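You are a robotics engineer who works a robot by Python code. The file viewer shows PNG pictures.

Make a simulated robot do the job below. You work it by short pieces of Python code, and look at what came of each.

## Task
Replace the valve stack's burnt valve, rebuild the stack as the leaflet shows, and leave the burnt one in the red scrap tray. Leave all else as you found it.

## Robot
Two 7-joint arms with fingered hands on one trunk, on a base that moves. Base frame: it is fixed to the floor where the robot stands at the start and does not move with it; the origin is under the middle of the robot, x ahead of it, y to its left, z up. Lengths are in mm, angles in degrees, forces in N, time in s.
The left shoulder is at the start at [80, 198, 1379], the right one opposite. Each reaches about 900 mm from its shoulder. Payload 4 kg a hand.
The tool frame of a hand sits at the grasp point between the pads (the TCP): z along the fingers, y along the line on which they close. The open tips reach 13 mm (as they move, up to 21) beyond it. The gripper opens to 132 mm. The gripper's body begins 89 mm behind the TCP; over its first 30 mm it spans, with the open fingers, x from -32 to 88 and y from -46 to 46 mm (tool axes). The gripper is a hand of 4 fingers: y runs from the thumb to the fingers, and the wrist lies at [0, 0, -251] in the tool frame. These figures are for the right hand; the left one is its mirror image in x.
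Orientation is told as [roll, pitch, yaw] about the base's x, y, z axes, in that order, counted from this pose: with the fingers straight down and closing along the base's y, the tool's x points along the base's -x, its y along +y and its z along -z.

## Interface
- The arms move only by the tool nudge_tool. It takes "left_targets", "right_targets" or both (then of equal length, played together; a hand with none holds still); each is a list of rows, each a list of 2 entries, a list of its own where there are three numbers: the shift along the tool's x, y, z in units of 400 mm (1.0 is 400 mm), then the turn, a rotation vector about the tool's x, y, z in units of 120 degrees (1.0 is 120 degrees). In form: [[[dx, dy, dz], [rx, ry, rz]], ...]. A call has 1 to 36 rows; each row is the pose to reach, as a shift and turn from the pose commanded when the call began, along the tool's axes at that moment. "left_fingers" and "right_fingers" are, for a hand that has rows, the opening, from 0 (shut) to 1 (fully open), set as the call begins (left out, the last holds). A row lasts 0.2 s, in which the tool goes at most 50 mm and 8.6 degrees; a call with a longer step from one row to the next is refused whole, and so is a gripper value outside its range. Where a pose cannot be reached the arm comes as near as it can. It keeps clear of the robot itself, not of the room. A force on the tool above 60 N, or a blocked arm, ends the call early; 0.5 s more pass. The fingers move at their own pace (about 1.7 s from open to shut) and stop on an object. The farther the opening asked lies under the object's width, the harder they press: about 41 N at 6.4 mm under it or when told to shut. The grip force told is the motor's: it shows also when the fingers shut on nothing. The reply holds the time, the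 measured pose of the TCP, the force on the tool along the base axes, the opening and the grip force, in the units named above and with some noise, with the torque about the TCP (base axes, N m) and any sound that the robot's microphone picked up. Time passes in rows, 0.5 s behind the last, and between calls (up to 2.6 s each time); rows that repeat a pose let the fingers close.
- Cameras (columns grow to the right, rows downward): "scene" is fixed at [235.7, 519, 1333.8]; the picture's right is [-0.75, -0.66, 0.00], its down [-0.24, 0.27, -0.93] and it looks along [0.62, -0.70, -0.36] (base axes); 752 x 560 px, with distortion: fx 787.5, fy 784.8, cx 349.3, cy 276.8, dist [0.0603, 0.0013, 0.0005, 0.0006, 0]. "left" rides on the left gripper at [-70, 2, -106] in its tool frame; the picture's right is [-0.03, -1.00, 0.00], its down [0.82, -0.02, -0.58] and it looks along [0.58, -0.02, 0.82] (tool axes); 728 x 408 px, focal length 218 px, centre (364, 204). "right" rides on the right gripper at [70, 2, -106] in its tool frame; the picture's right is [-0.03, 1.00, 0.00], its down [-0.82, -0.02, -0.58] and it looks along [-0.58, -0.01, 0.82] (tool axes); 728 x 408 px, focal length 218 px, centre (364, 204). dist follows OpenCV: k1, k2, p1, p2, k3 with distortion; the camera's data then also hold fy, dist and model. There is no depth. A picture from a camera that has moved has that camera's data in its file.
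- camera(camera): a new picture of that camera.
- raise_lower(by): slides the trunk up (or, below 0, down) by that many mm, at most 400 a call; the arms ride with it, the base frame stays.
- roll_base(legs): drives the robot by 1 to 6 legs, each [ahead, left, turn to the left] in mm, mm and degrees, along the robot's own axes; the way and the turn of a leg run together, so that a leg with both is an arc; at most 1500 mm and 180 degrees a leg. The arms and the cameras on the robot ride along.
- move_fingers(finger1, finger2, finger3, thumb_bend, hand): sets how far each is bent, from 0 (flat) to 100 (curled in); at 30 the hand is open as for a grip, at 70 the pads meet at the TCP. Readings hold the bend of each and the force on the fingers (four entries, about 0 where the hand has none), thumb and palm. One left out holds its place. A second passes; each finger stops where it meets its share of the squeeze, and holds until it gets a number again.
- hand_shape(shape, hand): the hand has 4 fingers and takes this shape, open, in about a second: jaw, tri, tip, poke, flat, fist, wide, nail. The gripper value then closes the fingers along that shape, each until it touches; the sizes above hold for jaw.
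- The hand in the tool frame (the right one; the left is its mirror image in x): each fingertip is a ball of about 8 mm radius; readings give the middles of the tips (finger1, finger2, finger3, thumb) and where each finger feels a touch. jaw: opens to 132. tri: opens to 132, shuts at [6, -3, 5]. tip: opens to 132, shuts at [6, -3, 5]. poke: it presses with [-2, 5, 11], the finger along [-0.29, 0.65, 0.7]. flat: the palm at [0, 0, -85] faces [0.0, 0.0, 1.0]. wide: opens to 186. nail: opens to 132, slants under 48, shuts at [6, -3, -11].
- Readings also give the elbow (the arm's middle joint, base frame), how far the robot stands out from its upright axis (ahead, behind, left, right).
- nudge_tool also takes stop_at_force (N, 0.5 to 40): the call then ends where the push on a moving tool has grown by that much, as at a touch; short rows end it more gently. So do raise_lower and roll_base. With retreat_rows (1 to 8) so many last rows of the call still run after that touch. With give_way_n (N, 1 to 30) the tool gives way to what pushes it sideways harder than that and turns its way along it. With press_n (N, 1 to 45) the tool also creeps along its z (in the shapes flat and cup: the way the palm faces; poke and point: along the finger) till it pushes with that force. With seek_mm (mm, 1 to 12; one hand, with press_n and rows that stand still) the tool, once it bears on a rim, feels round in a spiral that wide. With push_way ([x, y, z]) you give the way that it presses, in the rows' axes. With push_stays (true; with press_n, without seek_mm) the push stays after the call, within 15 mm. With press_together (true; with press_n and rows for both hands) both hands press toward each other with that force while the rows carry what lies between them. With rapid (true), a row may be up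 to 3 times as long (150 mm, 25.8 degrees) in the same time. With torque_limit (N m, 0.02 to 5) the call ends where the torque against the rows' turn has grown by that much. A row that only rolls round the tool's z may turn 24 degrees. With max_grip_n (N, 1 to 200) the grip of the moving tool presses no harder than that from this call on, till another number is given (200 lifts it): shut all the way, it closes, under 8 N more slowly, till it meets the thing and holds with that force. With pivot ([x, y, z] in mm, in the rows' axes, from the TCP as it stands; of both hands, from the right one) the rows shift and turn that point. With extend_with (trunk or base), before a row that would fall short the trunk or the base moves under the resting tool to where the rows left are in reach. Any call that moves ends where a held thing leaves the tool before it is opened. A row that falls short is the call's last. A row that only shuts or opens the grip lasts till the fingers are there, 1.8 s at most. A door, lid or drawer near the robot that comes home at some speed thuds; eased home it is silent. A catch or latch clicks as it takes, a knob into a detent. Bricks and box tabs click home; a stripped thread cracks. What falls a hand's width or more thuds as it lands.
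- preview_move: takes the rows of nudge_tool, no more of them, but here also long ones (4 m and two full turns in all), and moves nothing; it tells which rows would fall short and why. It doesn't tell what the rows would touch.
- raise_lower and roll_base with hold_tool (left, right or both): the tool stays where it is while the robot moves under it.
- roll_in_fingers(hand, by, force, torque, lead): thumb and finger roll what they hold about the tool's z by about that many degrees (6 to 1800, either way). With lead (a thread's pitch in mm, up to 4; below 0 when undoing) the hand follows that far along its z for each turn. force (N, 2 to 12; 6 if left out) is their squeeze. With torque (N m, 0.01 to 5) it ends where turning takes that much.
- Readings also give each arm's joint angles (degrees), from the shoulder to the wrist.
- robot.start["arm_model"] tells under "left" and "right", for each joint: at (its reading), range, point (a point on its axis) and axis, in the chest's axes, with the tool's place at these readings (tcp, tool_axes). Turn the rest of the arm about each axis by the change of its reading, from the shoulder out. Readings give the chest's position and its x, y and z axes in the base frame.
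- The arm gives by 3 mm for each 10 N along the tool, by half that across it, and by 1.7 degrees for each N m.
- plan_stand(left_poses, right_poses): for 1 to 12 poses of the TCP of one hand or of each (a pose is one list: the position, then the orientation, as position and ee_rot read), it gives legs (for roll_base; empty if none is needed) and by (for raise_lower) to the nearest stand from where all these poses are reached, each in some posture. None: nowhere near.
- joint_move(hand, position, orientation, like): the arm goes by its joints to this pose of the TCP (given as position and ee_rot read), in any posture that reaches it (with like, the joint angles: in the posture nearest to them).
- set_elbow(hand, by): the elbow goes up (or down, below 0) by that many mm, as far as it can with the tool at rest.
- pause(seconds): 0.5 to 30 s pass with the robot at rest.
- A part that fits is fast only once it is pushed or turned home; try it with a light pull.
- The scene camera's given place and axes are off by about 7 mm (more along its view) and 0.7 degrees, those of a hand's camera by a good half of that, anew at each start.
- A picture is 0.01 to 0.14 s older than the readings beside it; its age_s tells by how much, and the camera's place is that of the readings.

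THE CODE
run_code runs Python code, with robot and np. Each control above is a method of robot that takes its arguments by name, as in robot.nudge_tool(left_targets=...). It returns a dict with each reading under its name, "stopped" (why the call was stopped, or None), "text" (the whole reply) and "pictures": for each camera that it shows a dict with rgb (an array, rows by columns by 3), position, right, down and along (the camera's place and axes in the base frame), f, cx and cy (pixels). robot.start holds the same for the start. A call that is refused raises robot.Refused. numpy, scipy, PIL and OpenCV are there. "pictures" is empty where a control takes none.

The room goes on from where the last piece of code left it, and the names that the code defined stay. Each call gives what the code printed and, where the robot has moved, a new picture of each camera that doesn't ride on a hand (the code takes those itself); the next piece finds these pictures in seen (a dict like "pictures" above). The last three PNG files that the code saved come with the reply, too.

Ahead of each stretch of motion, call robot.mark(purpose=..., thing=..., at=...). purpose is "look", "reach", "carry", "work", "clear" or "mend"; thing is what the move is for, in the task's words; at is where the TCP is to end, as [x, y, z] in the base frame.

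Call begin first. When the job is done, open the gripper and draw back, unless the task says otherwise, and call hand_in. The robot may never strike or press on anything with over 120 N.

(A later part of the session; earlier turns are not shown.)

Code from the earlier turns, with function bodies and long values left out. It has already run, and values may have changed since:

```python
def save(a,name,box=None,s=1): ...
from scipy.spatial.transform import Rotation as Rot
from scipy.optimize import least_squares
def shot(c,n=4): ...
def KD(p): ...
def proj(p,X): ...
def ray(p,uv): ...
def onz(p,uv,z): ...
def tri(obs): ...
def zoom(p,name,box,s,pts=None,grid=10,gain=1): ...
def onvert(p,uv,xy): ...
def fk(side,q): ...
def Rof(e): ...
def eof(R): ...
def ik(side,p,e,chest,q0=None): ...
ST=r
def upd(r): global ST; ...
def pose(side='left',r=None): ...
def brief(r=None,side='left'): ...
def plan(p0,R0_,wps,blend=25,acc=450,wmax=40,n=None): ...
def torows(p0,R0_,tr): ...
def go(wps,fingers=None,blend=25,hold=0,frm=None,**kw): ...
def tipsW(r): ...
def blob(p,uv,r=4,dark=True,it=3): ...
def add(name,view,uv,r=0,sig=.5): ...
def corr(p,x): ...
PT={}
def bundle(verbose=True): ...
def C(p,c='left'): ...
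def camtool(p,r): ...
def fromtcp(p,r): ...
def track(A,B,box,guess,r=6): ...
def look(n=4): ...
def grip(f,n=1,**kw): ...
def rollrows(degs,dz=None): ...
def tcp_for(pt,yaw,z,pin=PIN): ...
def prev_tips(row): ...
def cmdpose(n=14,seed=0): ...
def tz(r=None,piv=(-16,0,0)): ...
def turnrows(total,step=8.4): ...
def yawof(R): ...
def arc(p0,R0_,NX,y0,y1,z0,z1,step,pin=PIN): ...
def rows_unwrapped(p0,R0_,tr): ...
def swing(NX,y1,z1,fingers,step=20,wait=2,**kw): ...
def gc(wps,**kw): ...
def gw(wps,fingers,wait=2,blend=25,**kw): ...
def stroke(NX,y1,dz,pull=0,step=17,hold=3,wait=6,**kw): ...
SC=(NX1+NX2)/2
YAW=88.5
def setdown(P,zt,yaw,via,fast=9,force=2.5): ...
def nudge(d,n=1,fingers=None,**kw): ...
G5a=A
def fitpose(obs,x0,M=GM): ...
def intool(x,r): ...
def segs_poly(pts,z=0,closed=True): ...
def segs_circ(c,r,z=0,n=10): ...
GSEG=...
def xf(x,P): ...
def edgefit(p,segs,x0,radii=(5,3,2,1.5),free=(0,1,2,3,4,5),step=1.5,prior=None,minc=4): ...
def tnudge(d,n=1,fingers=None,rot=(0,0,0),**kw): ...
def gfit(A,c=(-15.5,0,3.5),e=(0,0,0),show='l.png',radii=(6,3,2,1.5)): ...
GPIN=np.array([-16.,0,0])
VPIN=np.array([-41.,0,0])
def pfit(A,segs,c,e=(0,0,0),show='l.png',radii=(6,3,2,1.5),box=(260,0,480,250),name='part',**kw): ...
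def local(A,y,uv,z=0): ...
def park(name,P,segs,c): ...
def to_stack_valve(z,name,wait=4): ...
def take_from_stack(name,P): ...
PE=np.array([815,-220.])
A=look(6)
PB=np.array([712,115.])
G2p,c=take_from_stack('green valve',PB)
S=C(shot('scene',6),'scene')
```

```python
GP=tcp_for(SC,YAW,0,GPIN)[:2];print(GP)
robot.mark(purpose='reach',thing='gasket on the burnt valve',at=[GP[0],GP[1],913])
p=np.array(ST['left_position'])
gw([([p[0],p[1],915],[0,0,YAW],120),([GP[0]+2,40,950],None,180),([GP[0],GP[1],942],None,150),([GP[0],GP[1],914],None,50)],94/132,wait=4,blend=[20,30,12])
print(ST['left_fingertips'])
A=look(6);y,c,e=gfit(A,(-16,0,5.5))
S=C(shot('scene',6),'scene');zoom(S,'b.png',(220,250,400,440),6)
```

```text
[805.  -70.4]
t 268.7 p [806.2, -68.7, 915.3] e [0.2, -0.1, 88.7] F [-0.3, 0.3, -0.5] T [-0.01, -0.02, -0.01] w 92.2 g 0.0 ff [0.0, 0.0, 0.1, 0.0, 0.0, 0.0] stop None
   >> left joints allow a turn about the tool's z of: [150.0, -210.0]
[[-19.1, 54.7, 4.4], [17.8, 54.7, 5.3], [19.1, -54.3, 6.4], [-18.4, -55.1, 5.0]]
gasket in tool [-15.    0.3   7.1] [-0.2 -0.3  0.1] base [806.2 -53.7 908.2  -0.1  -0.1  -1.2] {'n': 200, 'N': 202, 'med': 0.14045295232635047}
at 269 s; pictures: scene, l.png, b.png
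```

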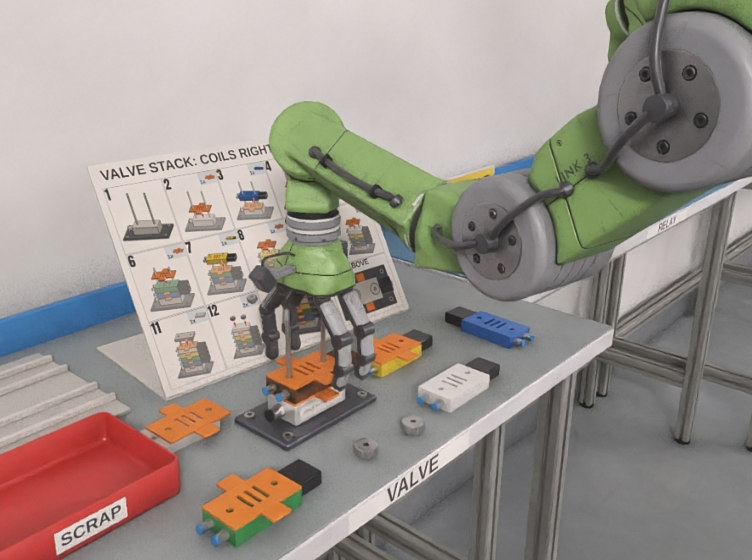

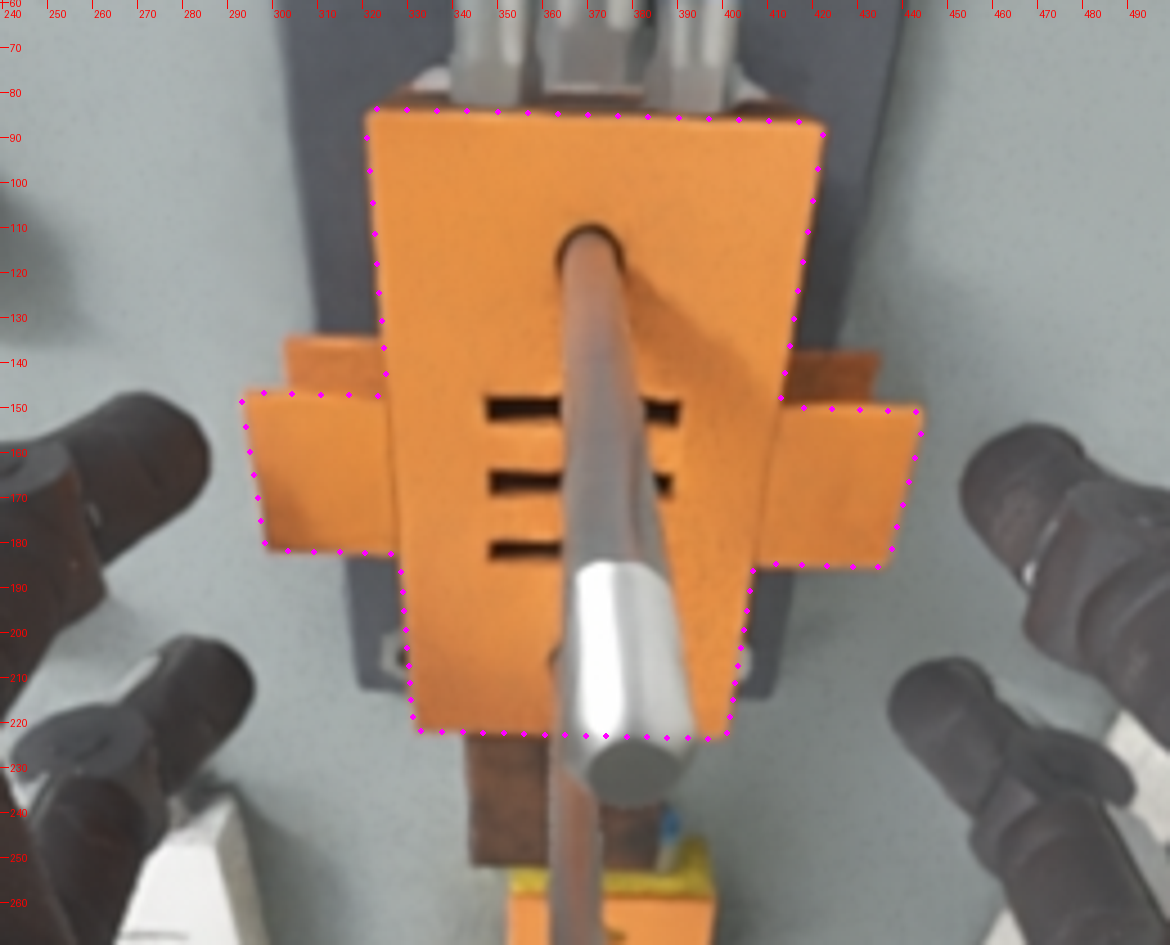

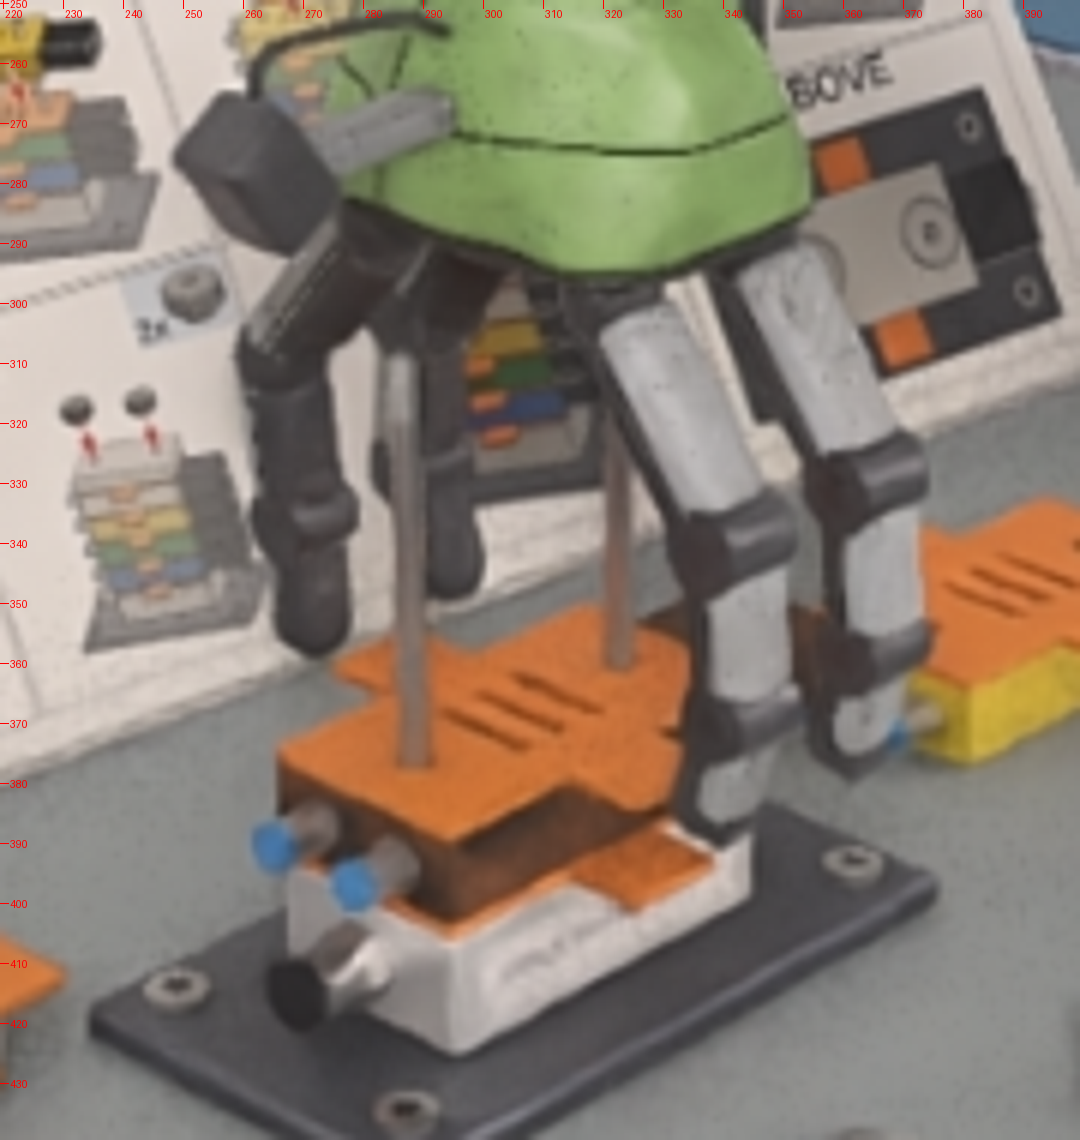

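```python
tnudge([0.6,0.35,2.5],10,0,max_grip_n=5)
A=look(6);y,c,e=gfit(A,(-15.5,0,4.6))
```

```text
t 271.2 p [805.0, -70.5, 912.9] e [0.1, 0.0, 88.7] F [-0.3, -0.4, 0.1] T [0.02, 0.02, 0.01] w 67.9 g 5.3 ff [1.9, 2.8, 3.1, 0.0, 1.7, 0.0] stop None
   >> left joints allow a turn about the tool's z of: [150.0, -210.0]
[[-17.7, 48.3, 4.4], [17.7, 29.8, 4.9], [17.8, -30.0, 4.6], [-18.7, -48.8, 4.7]] [[-17.9, 42.2, 5.3], [18.6, 23.7, 6.0], [17.6, -24.2, 6.8], [-18.0, -41.9, 4.3]]
gasket in tool [-16.2  -0.8   4.3] [ 0.  -0.2 -0.3] base [806.1 -54.3 908.6   0.   -0.1  -1.6] {'n': 192, 'N': 202, 'med': 0.1540669990558129}
at 271 s; pictures: scene, l.png
```

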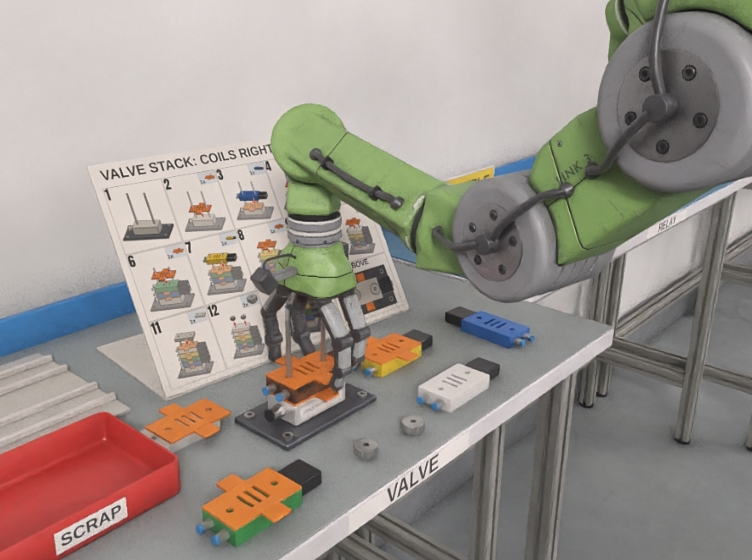

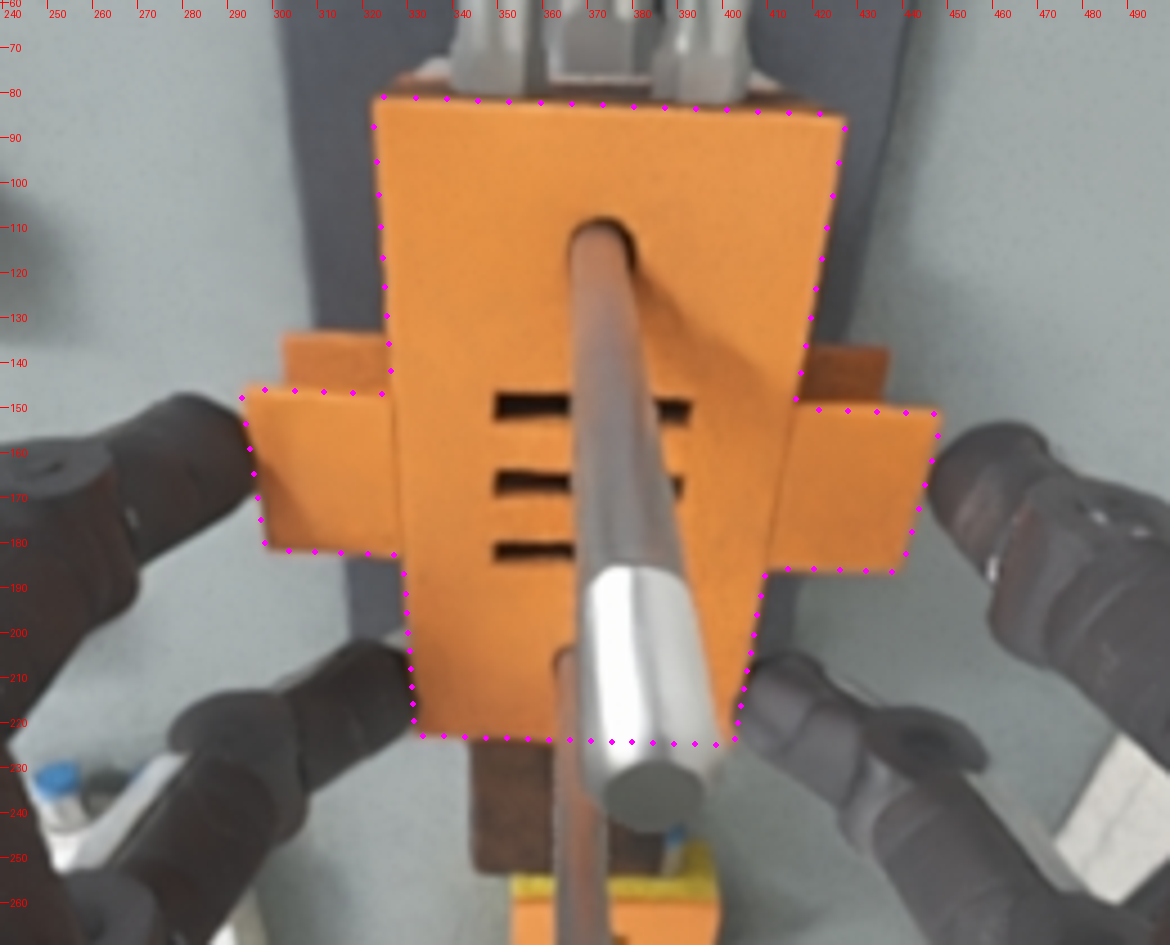

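```python
robot.mark(purpose='carry',thing='gasket on the burnt valve',at=[765,-384,878])
upd(robot.nudge_tool(left_targets=[[[0,0.2/400,-1.5/400],[0,0,0]],[[0,0.4/400,-4.5/400],[0,0,0]]]));brief();print(ST.get('left_touch'))
A=look(4);y,c,e=gfit(A,c,show='m.png')
S=C(shot('scene',6),'scene');zoom(S,'b.png',(240,320,380,430),8)
```

```text
t 272.1 p [803.9, -70.9, 915.9] e [0.1, 0.0, 88.7] F [-0.2, -0.5, 0.2] T [0.04, 0.0, 0.0] w 67.2 g 4.8 ff [4.0, 4.9, 4.8, 0.1, 4.2, 0.0] stop None
   >> left joints allow a turn about the tool's z of: [150.0, -210.0]
[[-17.3, 41.6, 5.6], [18.2, 23.9, 4.8], [18.8, -23.9, 4.6], [-17.8, -41.3, 5.6]]
gasket in tool [-16.2  -0.5   4.2] [-1.3 -0.4 -0.3] base [804.8 -54.7 911.7  -1.3  -0.3  -1.6] {'n': 178, 'N': 202, 'med': 0.12964462729977042}
at 272 s; pictures: scene, m.png, b.png
```

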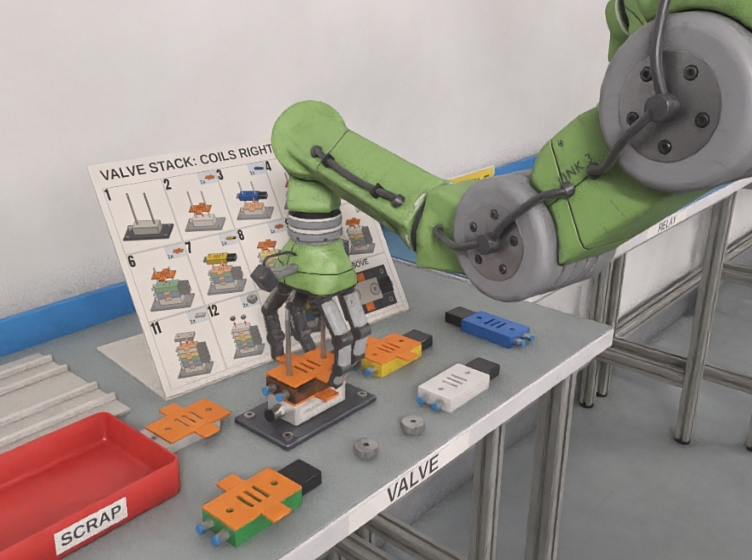

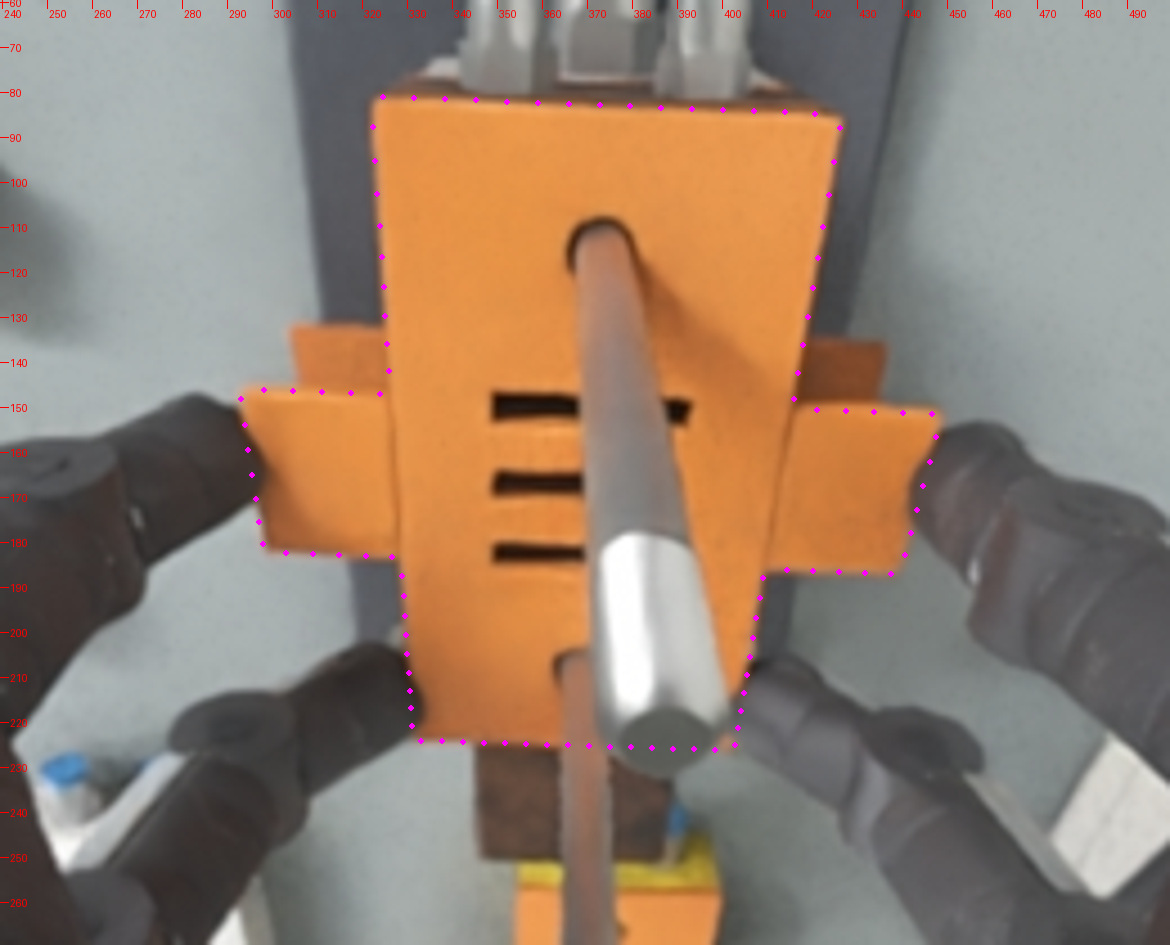

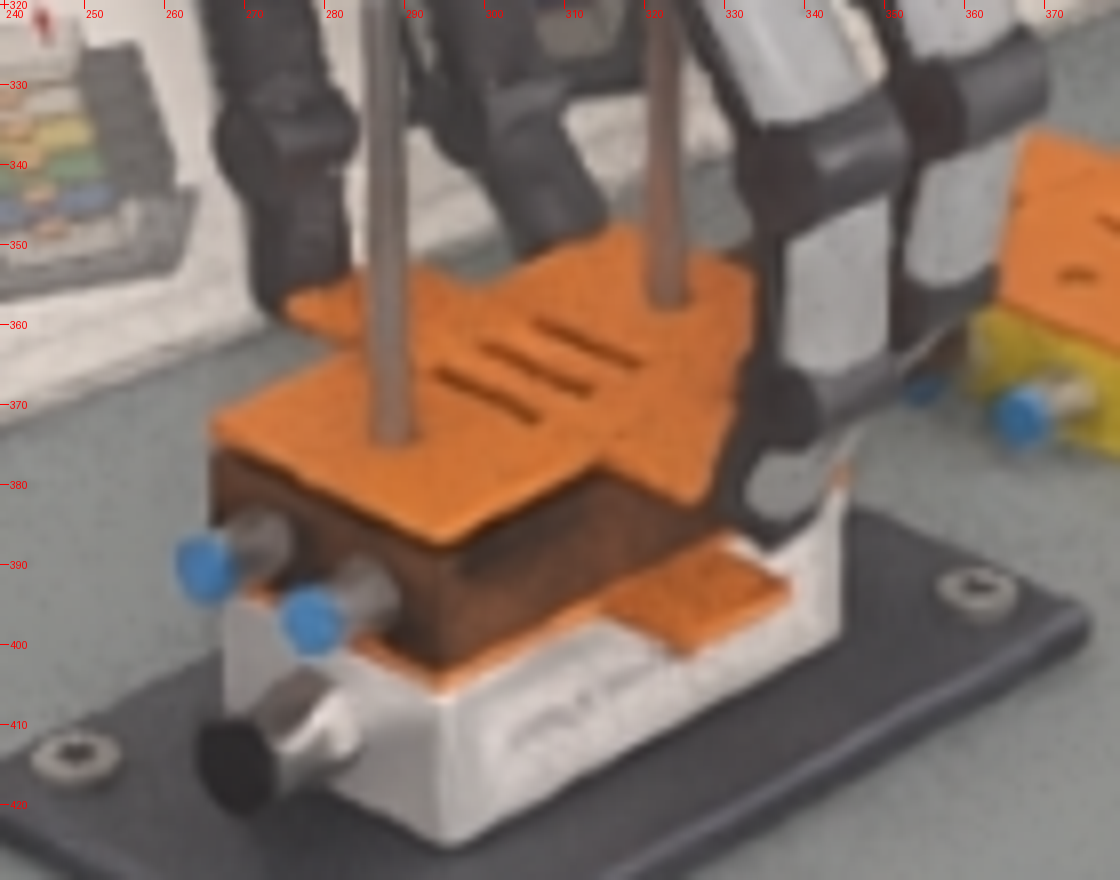

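```python
p0,R0_,_=cmdpose(8);print(p0,eof(R0_))
tr=[(p0,R0_)]*2+plan(p0,R0_,[([p0[0],p0[1],1008],None,25)])
upd(robot.nudge_tool(left_targets=torows(p0,R0_,tr),left_fingers=0,max_grip_n=12,stop_at_force=6));brief();print(ST.get('left_touch'))
A=look(6);y,c,e=gfit(A,c);G2c,G2e=c,e
S=C(shot('scene',6),'scene');zoom(S,'b.png',(240,260,380,430),6)
# the spare valve, from the earlier pictures
b1,b2=PT['bh1'],PT['bh2'];print(b1,b2,np.degrees(np.arctan2(*(b1-b2)[1::-1])))
```

```text
[805.  -70.6 916. ] [-0.   0.  88.6]
t 276.6 p [804.8, -71.3, 1007.8] e [0.1, -0.1, 88.7] F [0.4, 0.2, -0.1] T [0.0, 0.01, -0.01] w 65.4 g 12.4 ff [10.3, 10.8, 10.3, 0.1, 10.6, 0.1] stop None
   >> left joints allow a turn about the tool's z of: [140.0, -230.0]
[[-17.9, 42.5, 5.0], [18.8, 24.3, 5.2], [18.1, -23.4, 5.1], [-17.7, -41.9, 4.8]]
gasket in tool [-16.1  -0.5   4.7] [-2.  -0.1 -0.4] base [ 805.7  -55.2 1003.1   -1.9    0.    -1.7] {'n': 174, 'N': 202, 'med': 0.12658980690495297}
[ 779.6 -386.   869.7] [ 724.3 -382.2  870.1] -3.9385415087656477
at 277 s; pictures: scene, l.png, b.png
```

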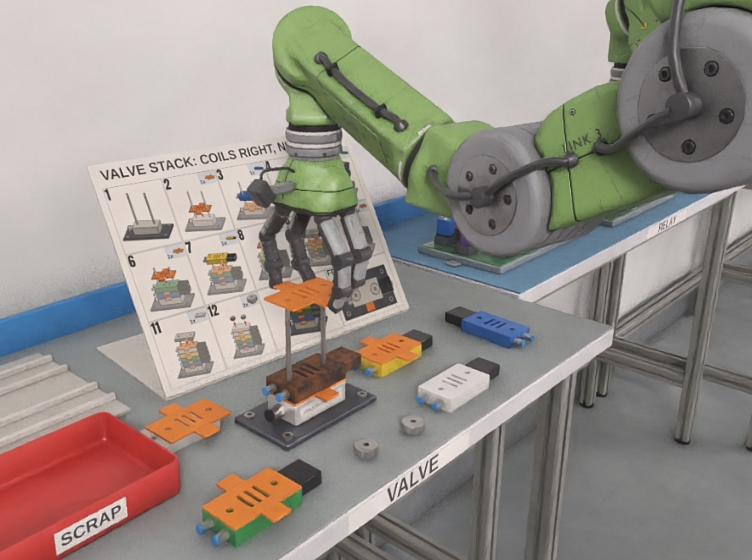

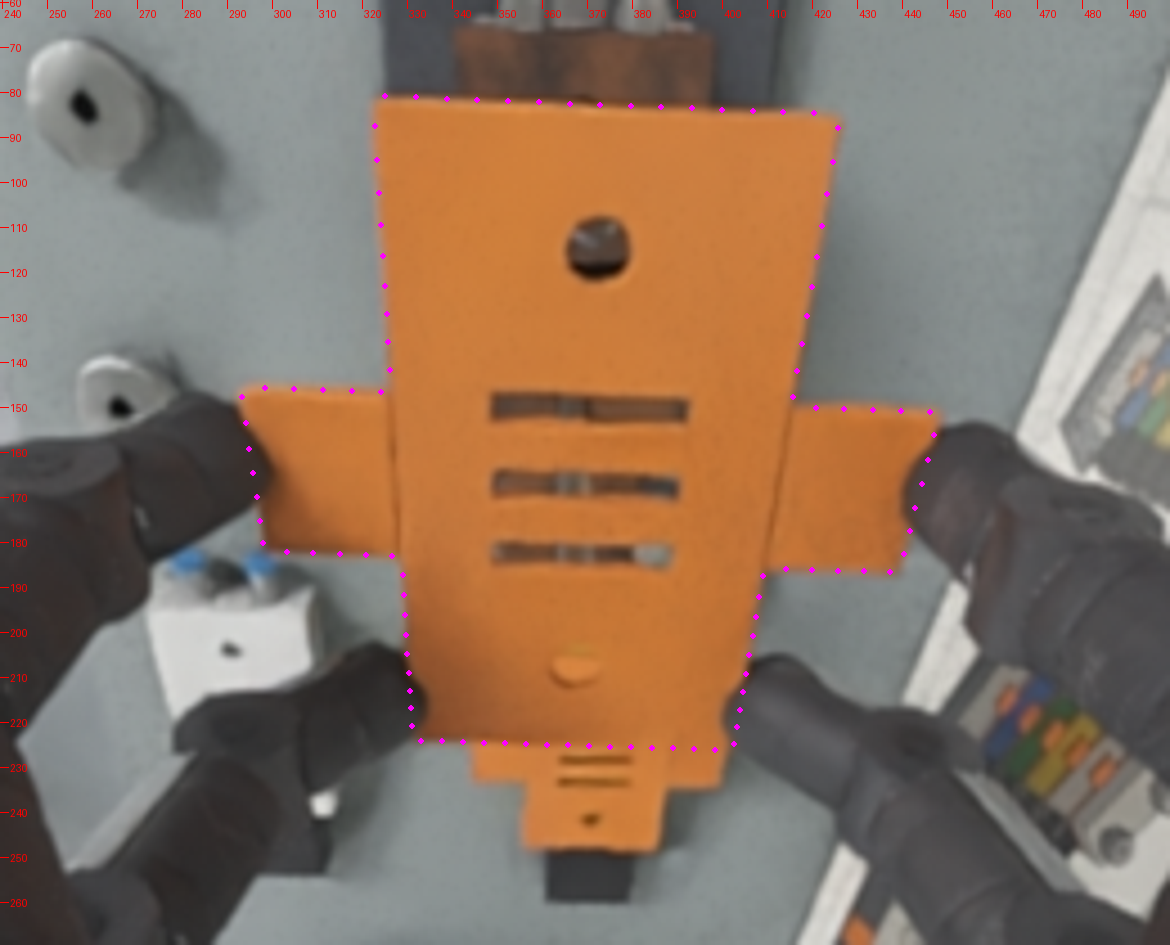

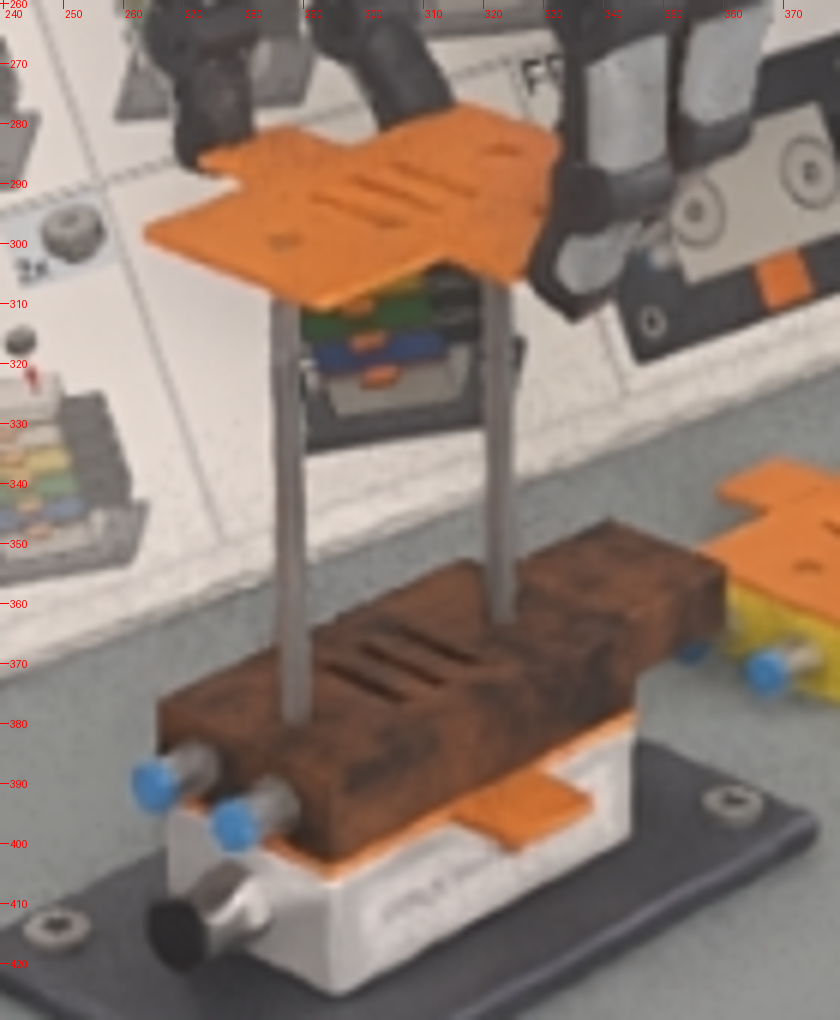

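```python
BC=(b1+b2)[:2]/2;BY=176.1
def hand_for(cW,yawpart,c,e):
    """hand pose that puts a held part (c,e in tool) level at cW with the given hand-like yaw"""
    Rpart=Rof([0,0,yawpart])@Rof([0,0,90]).T
    R=Rpart@Rot.from_euler('xyz',e,degrees=True).as_matrix().T@Rof([0,0,90])
    return np.array(cW,float)-R@np.array(c),R
pt,Rt=hand_for([*BC,870+2.4+9],BY,G2c,[-1.5,0,G2e[2]]);print(pt,eof(Rt))
p0,R0_,_=cmdpose(8)
wps=[(p0+[0,-3,10],None,60),([795,-190,1012],[0,0,120],200),([pt[0],pt[1],925],Rt,200),(pt,Rt,80)]
tr=plan(p0,R0_,wps,[5,40,20]);print(len(tr),robot.preview_move(left_targets=torows(p0,R0_,tr))['text'])
go(wps,frm=(p0,R0_),blend=[5,40,20])
A=look(8);y,c,e=gfit(A,G2c,G2e,show=None)
zoom(A,'l.png',(260,0,480,290),4.5,grid=10)
S=C(shot('scene',6),'scene');zoom(S,'b.png',(420,260,570,370),7)
```

```text
[ 768.1 -385.6  885.7] [ -0.   -1.5 176.5]
16 every row is in reach
left fingertips at the last pose, as now bent (base frame): [[747.0, -431.0, 881.0], [784.0, -416.0, 880.0], [787.0, -358.0, 880.0], [753.0, -337.0, 881.0]]
t 280.4 p [767.1, -383.8, 884.9] e [-0.1, -1.5, 176.3] F [0.1, 1.1, -0.6] T [0.01, -0.02, 0.02] w 65.7 g 11.9 ff [10.2, 10.7, 10.4, 0.0, 10.6, 0.0] stop None
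   >> left joints allow a turn about the tool's z of: [280.0, -70.0]
gasket in tool [-16.1  -0.5   4.4] [-1.8  0.6 -0.4] base [ 750.9 -382.2  880.9   -0.3    0.6   85.9] {'n': 187, 'N': 202, 'med': 0.13129275365811038}
at 280 s; pictures: scene, l.png, b.png
```

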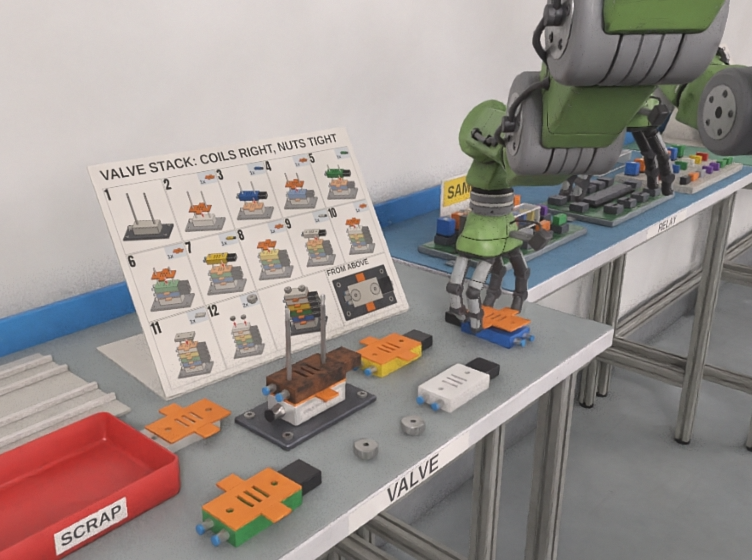

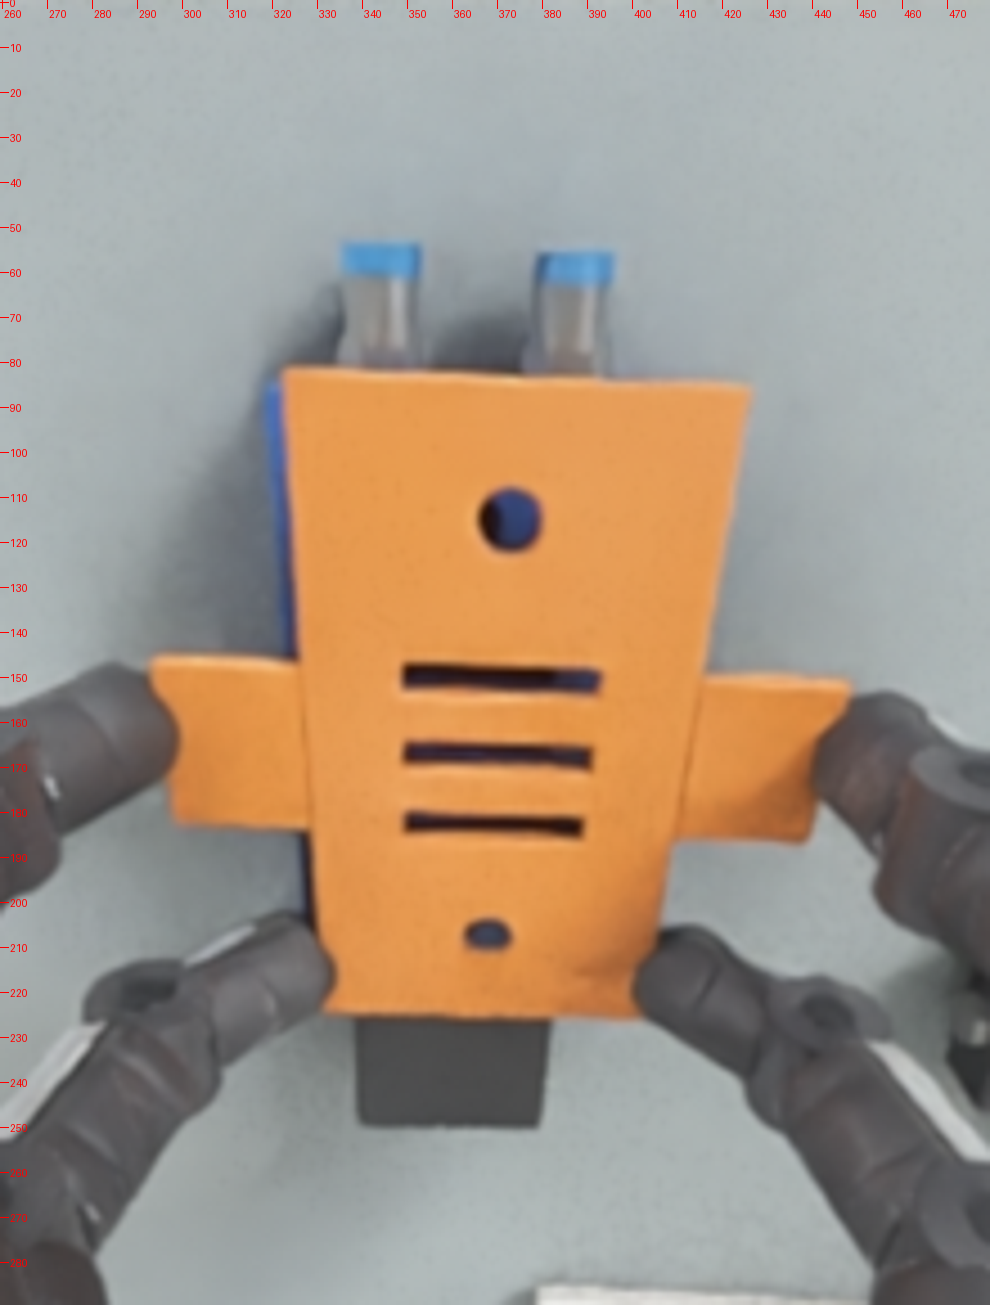

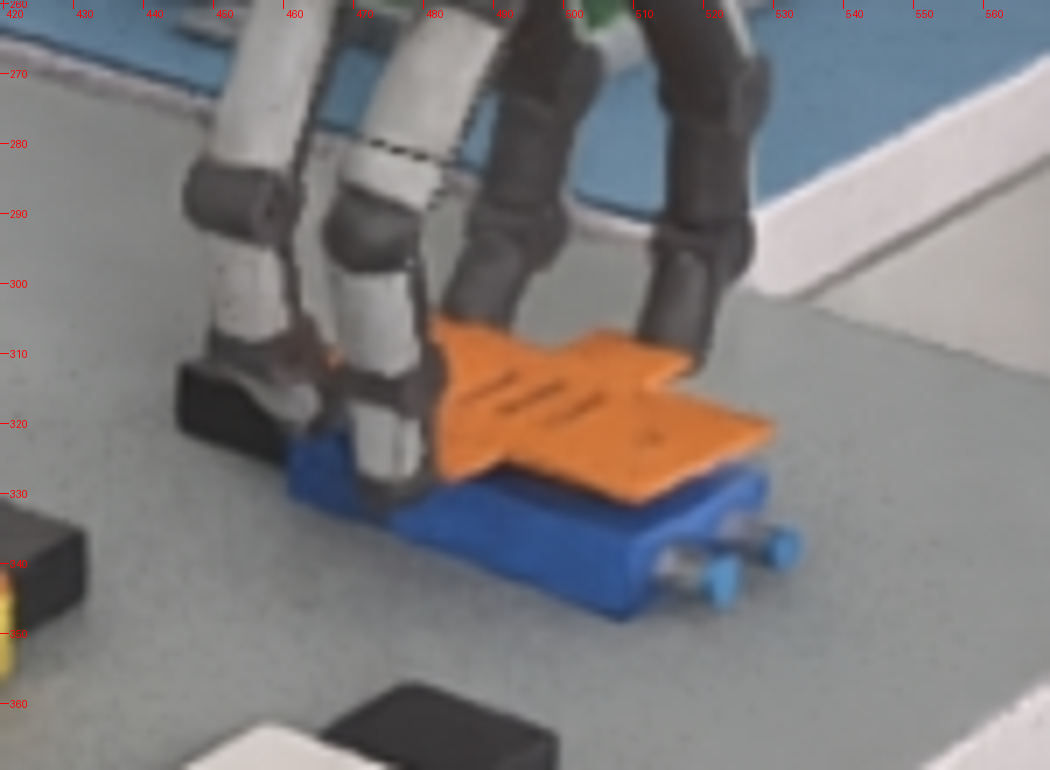

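```python
# calibrate the port collars and the coil on the white valve (picture G5a; the valve sat centred on the rods)
zoom(G5a,'m.png',(310,20,440,100),8)
zoom(A,'n.png',(305,40,415,130),9)
yG5a,_,_=edgefit(G5a,GSEG,[806.6,-53.1,972.1,-.4,-.9,-1.4],(2,1.5))
yv=yG5a.copy();yv[2]=968.9;yv[3:5]=0
COIL=[(np.array([-16.3,-50,-1.]),np.array([-16.3,-76.1,-1.])),(np.array([-16.3,-76.1,-1.]),np.array([16.3,-76.1,-1.])),(np.array([16.3,-76.1,-1.]),np.array([16.3,-50,-1.]))]
for uv in [(344.7,253.7),(387.5,254.3)]: print('coil end',local(G5a,yv,uv,-1))
```

```text
coil end [-16.6 -75.7  -1. ]
coil end [ 16.3 -75.3  -1. ]
at 280 s; pictures: m.png, n.png
```

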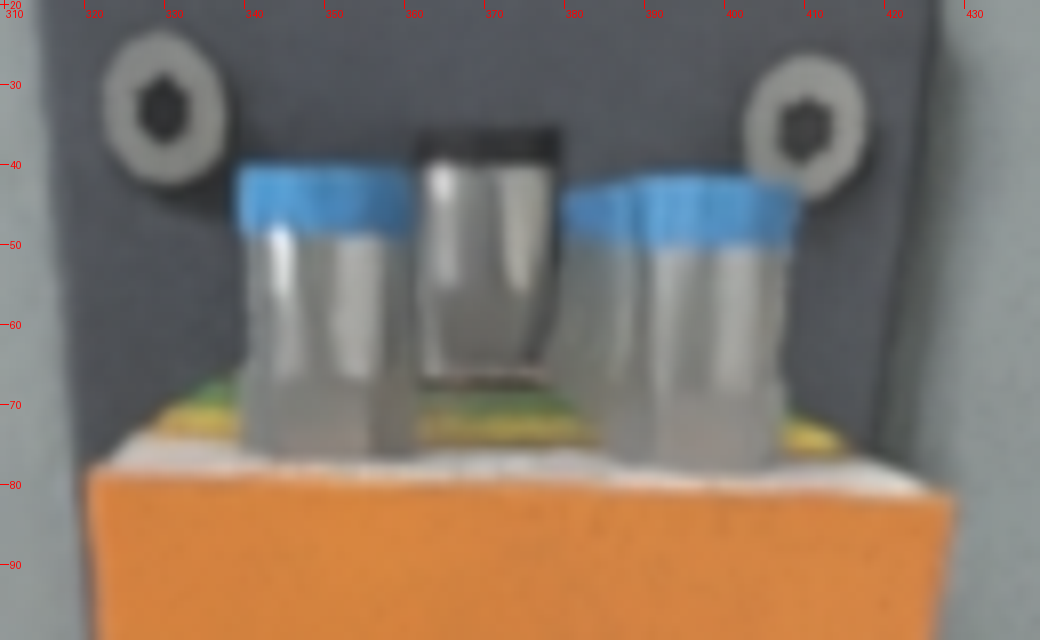

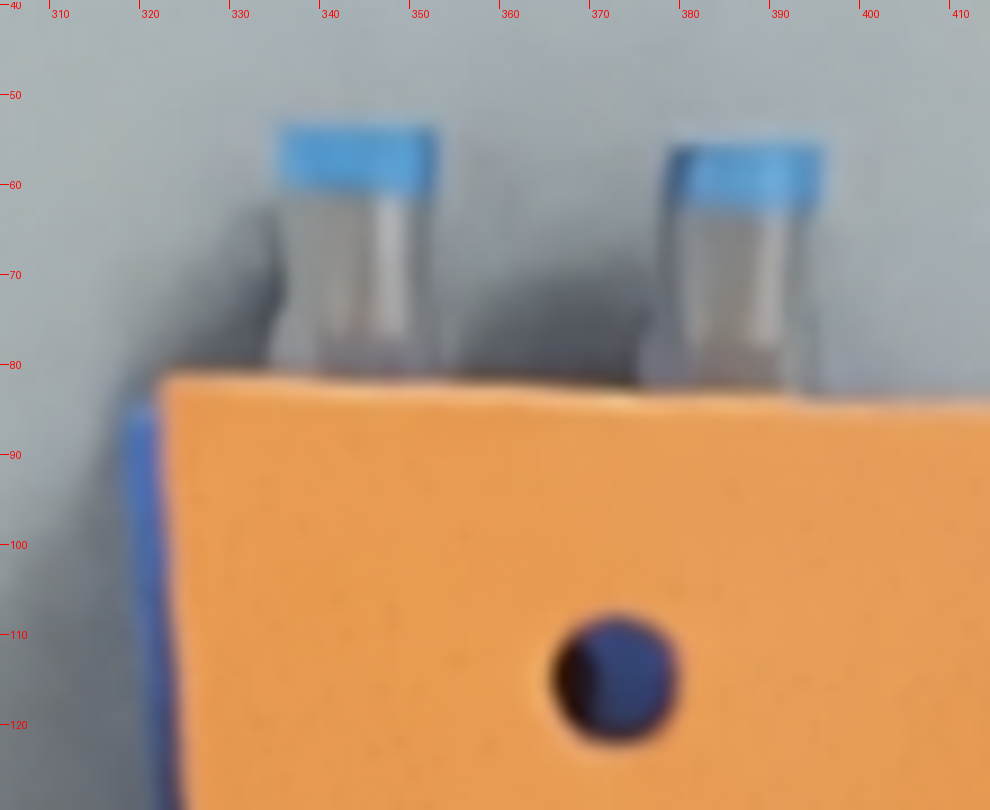

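```python
for uv in [(339,40),(339.3,48.5),(409.5,42.3),(408.5,50.3)]: print('port',local(G5a,yv,uv,-9.3))
pl=local(G5a,yv,(339,40.1),-9.3);pr_=local(G5a,yv,(409.5,42.3),-9.3);pw=(pr_[0]-pl[0])/2;pX=(pl[1]+pr_[1])/2;print(pw,pX)
VM={'pL':(-pw,pX,-9.3),'pR':(pw,pX,-9.3),'cL':(-16.4,-75.8,-1),'cR':(16.4,-75.8,-1),'k':(-24,42,0)}
ob=[('pL',(335.3,53.4)),('pR',(396.3,55.8)),('cL',(338.8,249.3)),('cR',(379.8,250.1)),('k',(318.3,83.5))]
def f(x):
    return np.r_[np.concatenate([proj(A,xf(x,np.array(VM[k])))[0]-uv for k,uv in ob]),(x[3:5])/.4,(x[2]-869.5)/2]
s=least_squares(f,[752,-386,870,0,0,86]);yb=s.x;print(yb,s.fun.round(1))
cb,eb=intool(yb,A['st']);print('valve in tool',cb,eb)
Rb=Rot.from_euler('xyz',yb[3:],degrees=True).as_matrix();print('gasket in valve frame',Rb.T@(y[:3]-yb[:3]),y[5]-yb[5])
pp=proj(A,xf(yb,np.array([[-24,k,0] for k in range(-40,43,6)]+[[4*np.cos(a),28+4*np.sin(a),0] for a in np.arange(0,6.3,.5)])))
zoom(A,'l.png',(300,40,440,260),6,pp)
```

```text
port [-16.3  56.1  -9.3]
port [-16.3  53.   -9.3]
port [15.5 56.  -9.3]
port [15.4 53.1 -9.3]
15.905231038423873 56.03958162200703
[ 753.5 -386.9  868.5   -0.2    0.    85.8] [-0.2 -0.8  0.6 -0.3  0.3 -0.3 -0.6  0.1 -0.1  1.3 -0.5  0.  -0.5]
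valve in tool [-12.9   4.   16.8] [-1.7  0.1 -0.5]
gasket in valve frame [ 4.4  2.9 12.5] 0.11432169661961211
at 280 s; pictures: l.png
```

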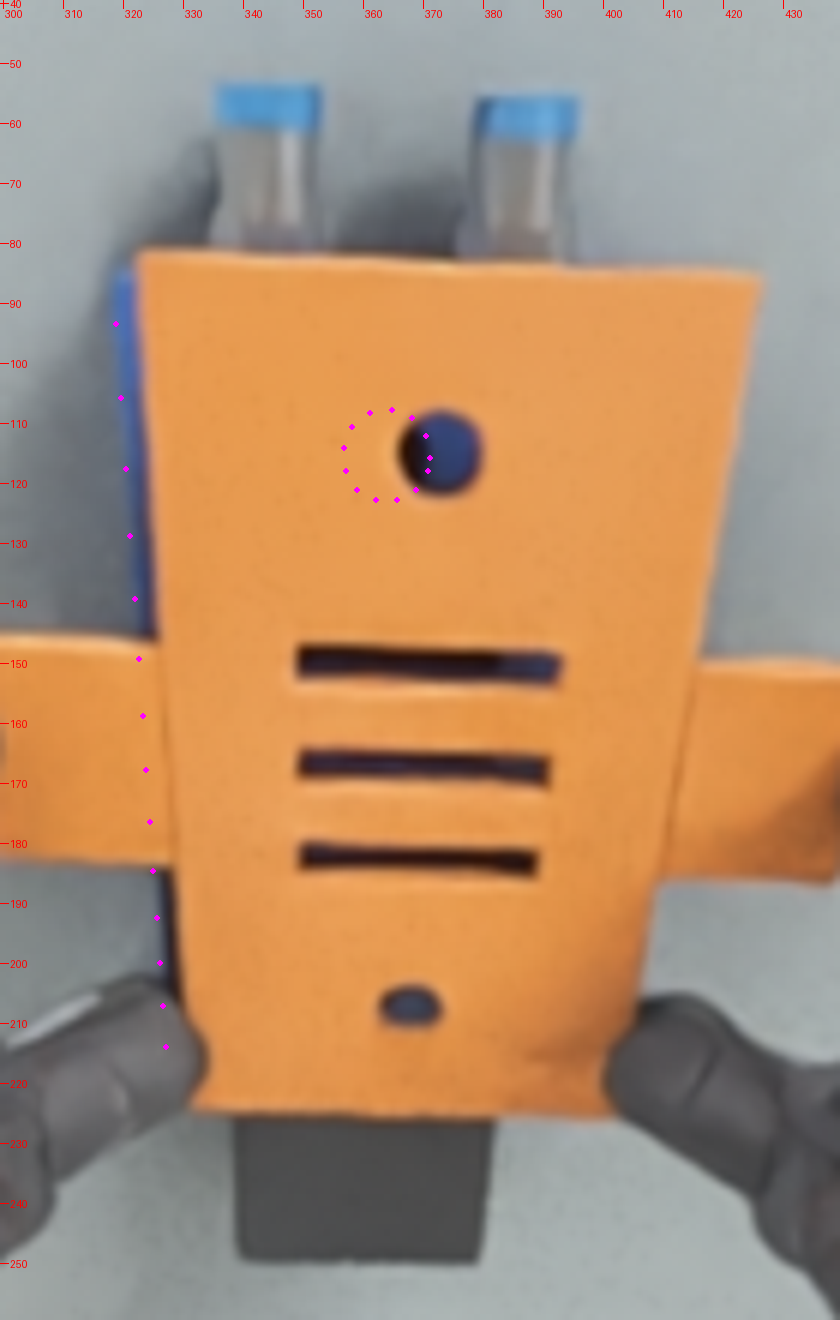

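```python
p0,R0_=pose();d=yb[:3]+[0,0,2.4+3]-y[:3];print(d)
go([(p0+[d[0],d[1],-2],None,25),(p0+d,None,20)],blend=2,stop_at_force=2.5)
A=look(8);y,c,e=gfit(A,G2c,G2e,show=None)
zoom(A,'l.png',(300,30,440,270),5.5)
```

```text
[ 2.6 -4.6 -7.1]
t 281.5 p [769.2, -390.4, 877.9] e [-0.3, -1.6, 176.3] F [-0.5, -0.1, 0.0] T [0.02, -0.03, 0.0] w 65.7 g 11.9 ff [10.2, 10.6, 10.5, 0.0, 10.5, 0.0] stop None
   >> left joints allow a turn about the tool's z of: [280.0, -60.0]
gasket in tool [-16.   -0.5   4.4] [-1.6  0.4 -0.3] base [ 753.1 -388.8  874.    -0.     0.1   86. ] {'n': 187, 'N': 202, 'med': 0.1351408059350099}
at 281 s; pictures: scene, l.png
```

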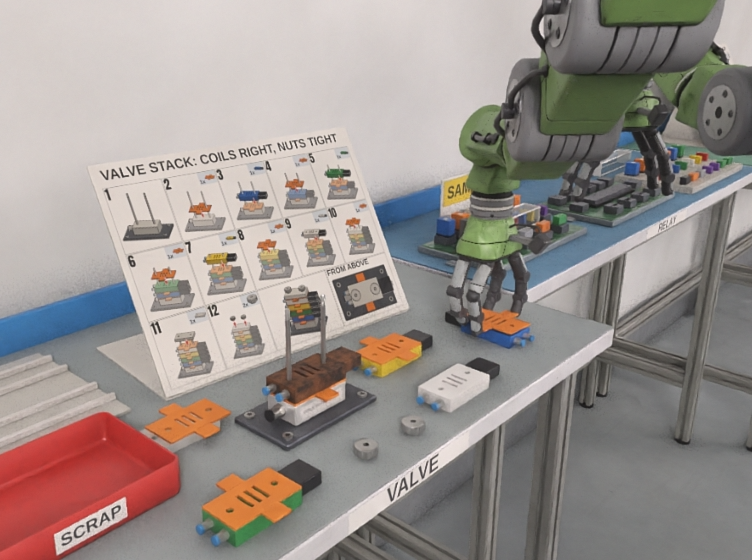

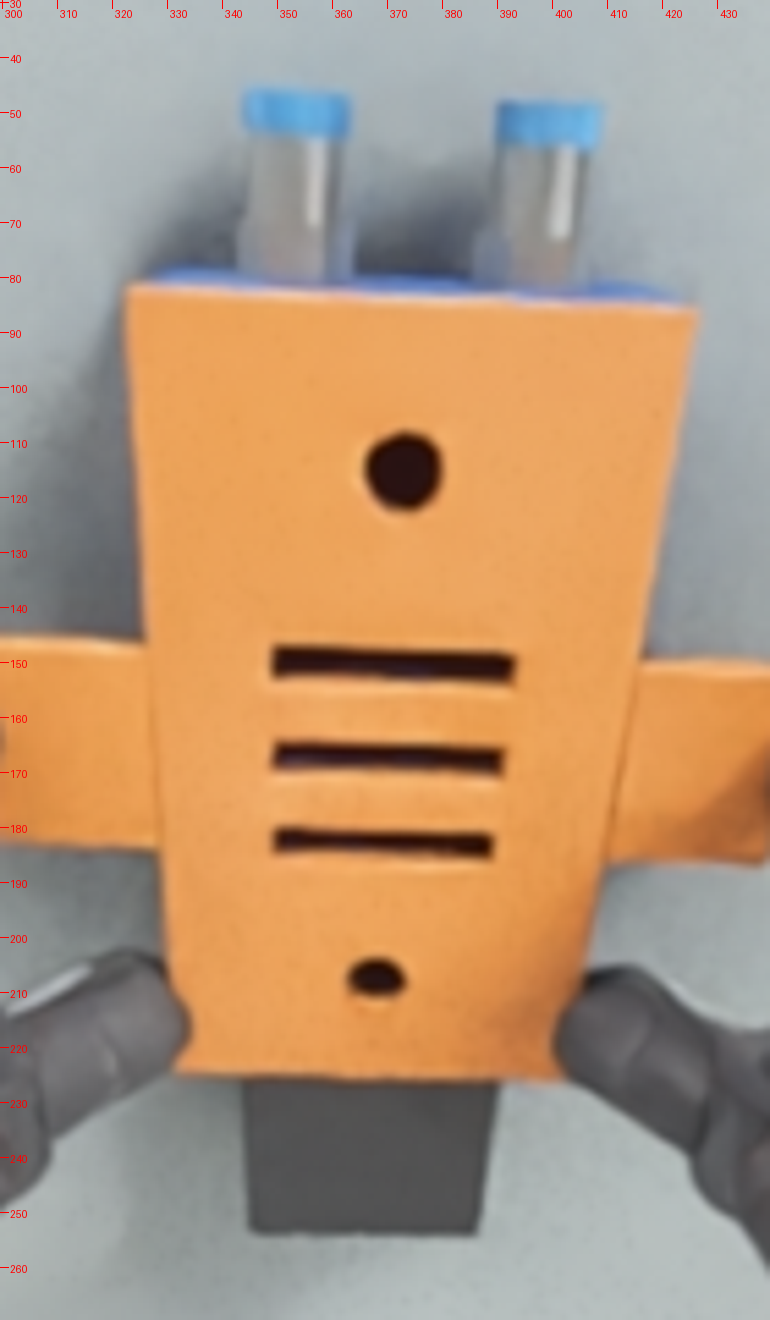

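```python
ob=[('pL',(343.3,45.6)),('pR',(409.7,48.0)),('cL',(344.7,253.5)),('cR',(386.7,254.3))]
def f(x):
    return np.r_[np.concatenate([proj(A,xf(x,np.array(VM[k])))[0]-uv for k,uv in ob]),(x[3:5])/.4,(x[2]-868.5)/2]
s=least_squares(f,[752,-386,870,0,0,86]);yb=s.x;print(yb,s.fun.round(1))
Rb=Rot.from_euler('xyz',yb[3:],degrees=True).as_matrix();print('gasket in valve frame',(Rb.T@(y[:3]-yb[:3])).round(2).tolist(),y[5]-yb[5])
```

```text
[ 753.1 -388.2  868.9   -0.     0.    85.9] [-0.  -0.2 -0.1  0.2  0.1 -0.1  0.   0.1 -0.   0.   0.2]
gasket in valve frame [-0.65, -0.13, 5.09] 0.07737245239330548
at 281 s; pictures: none, as the robot has not moved
```

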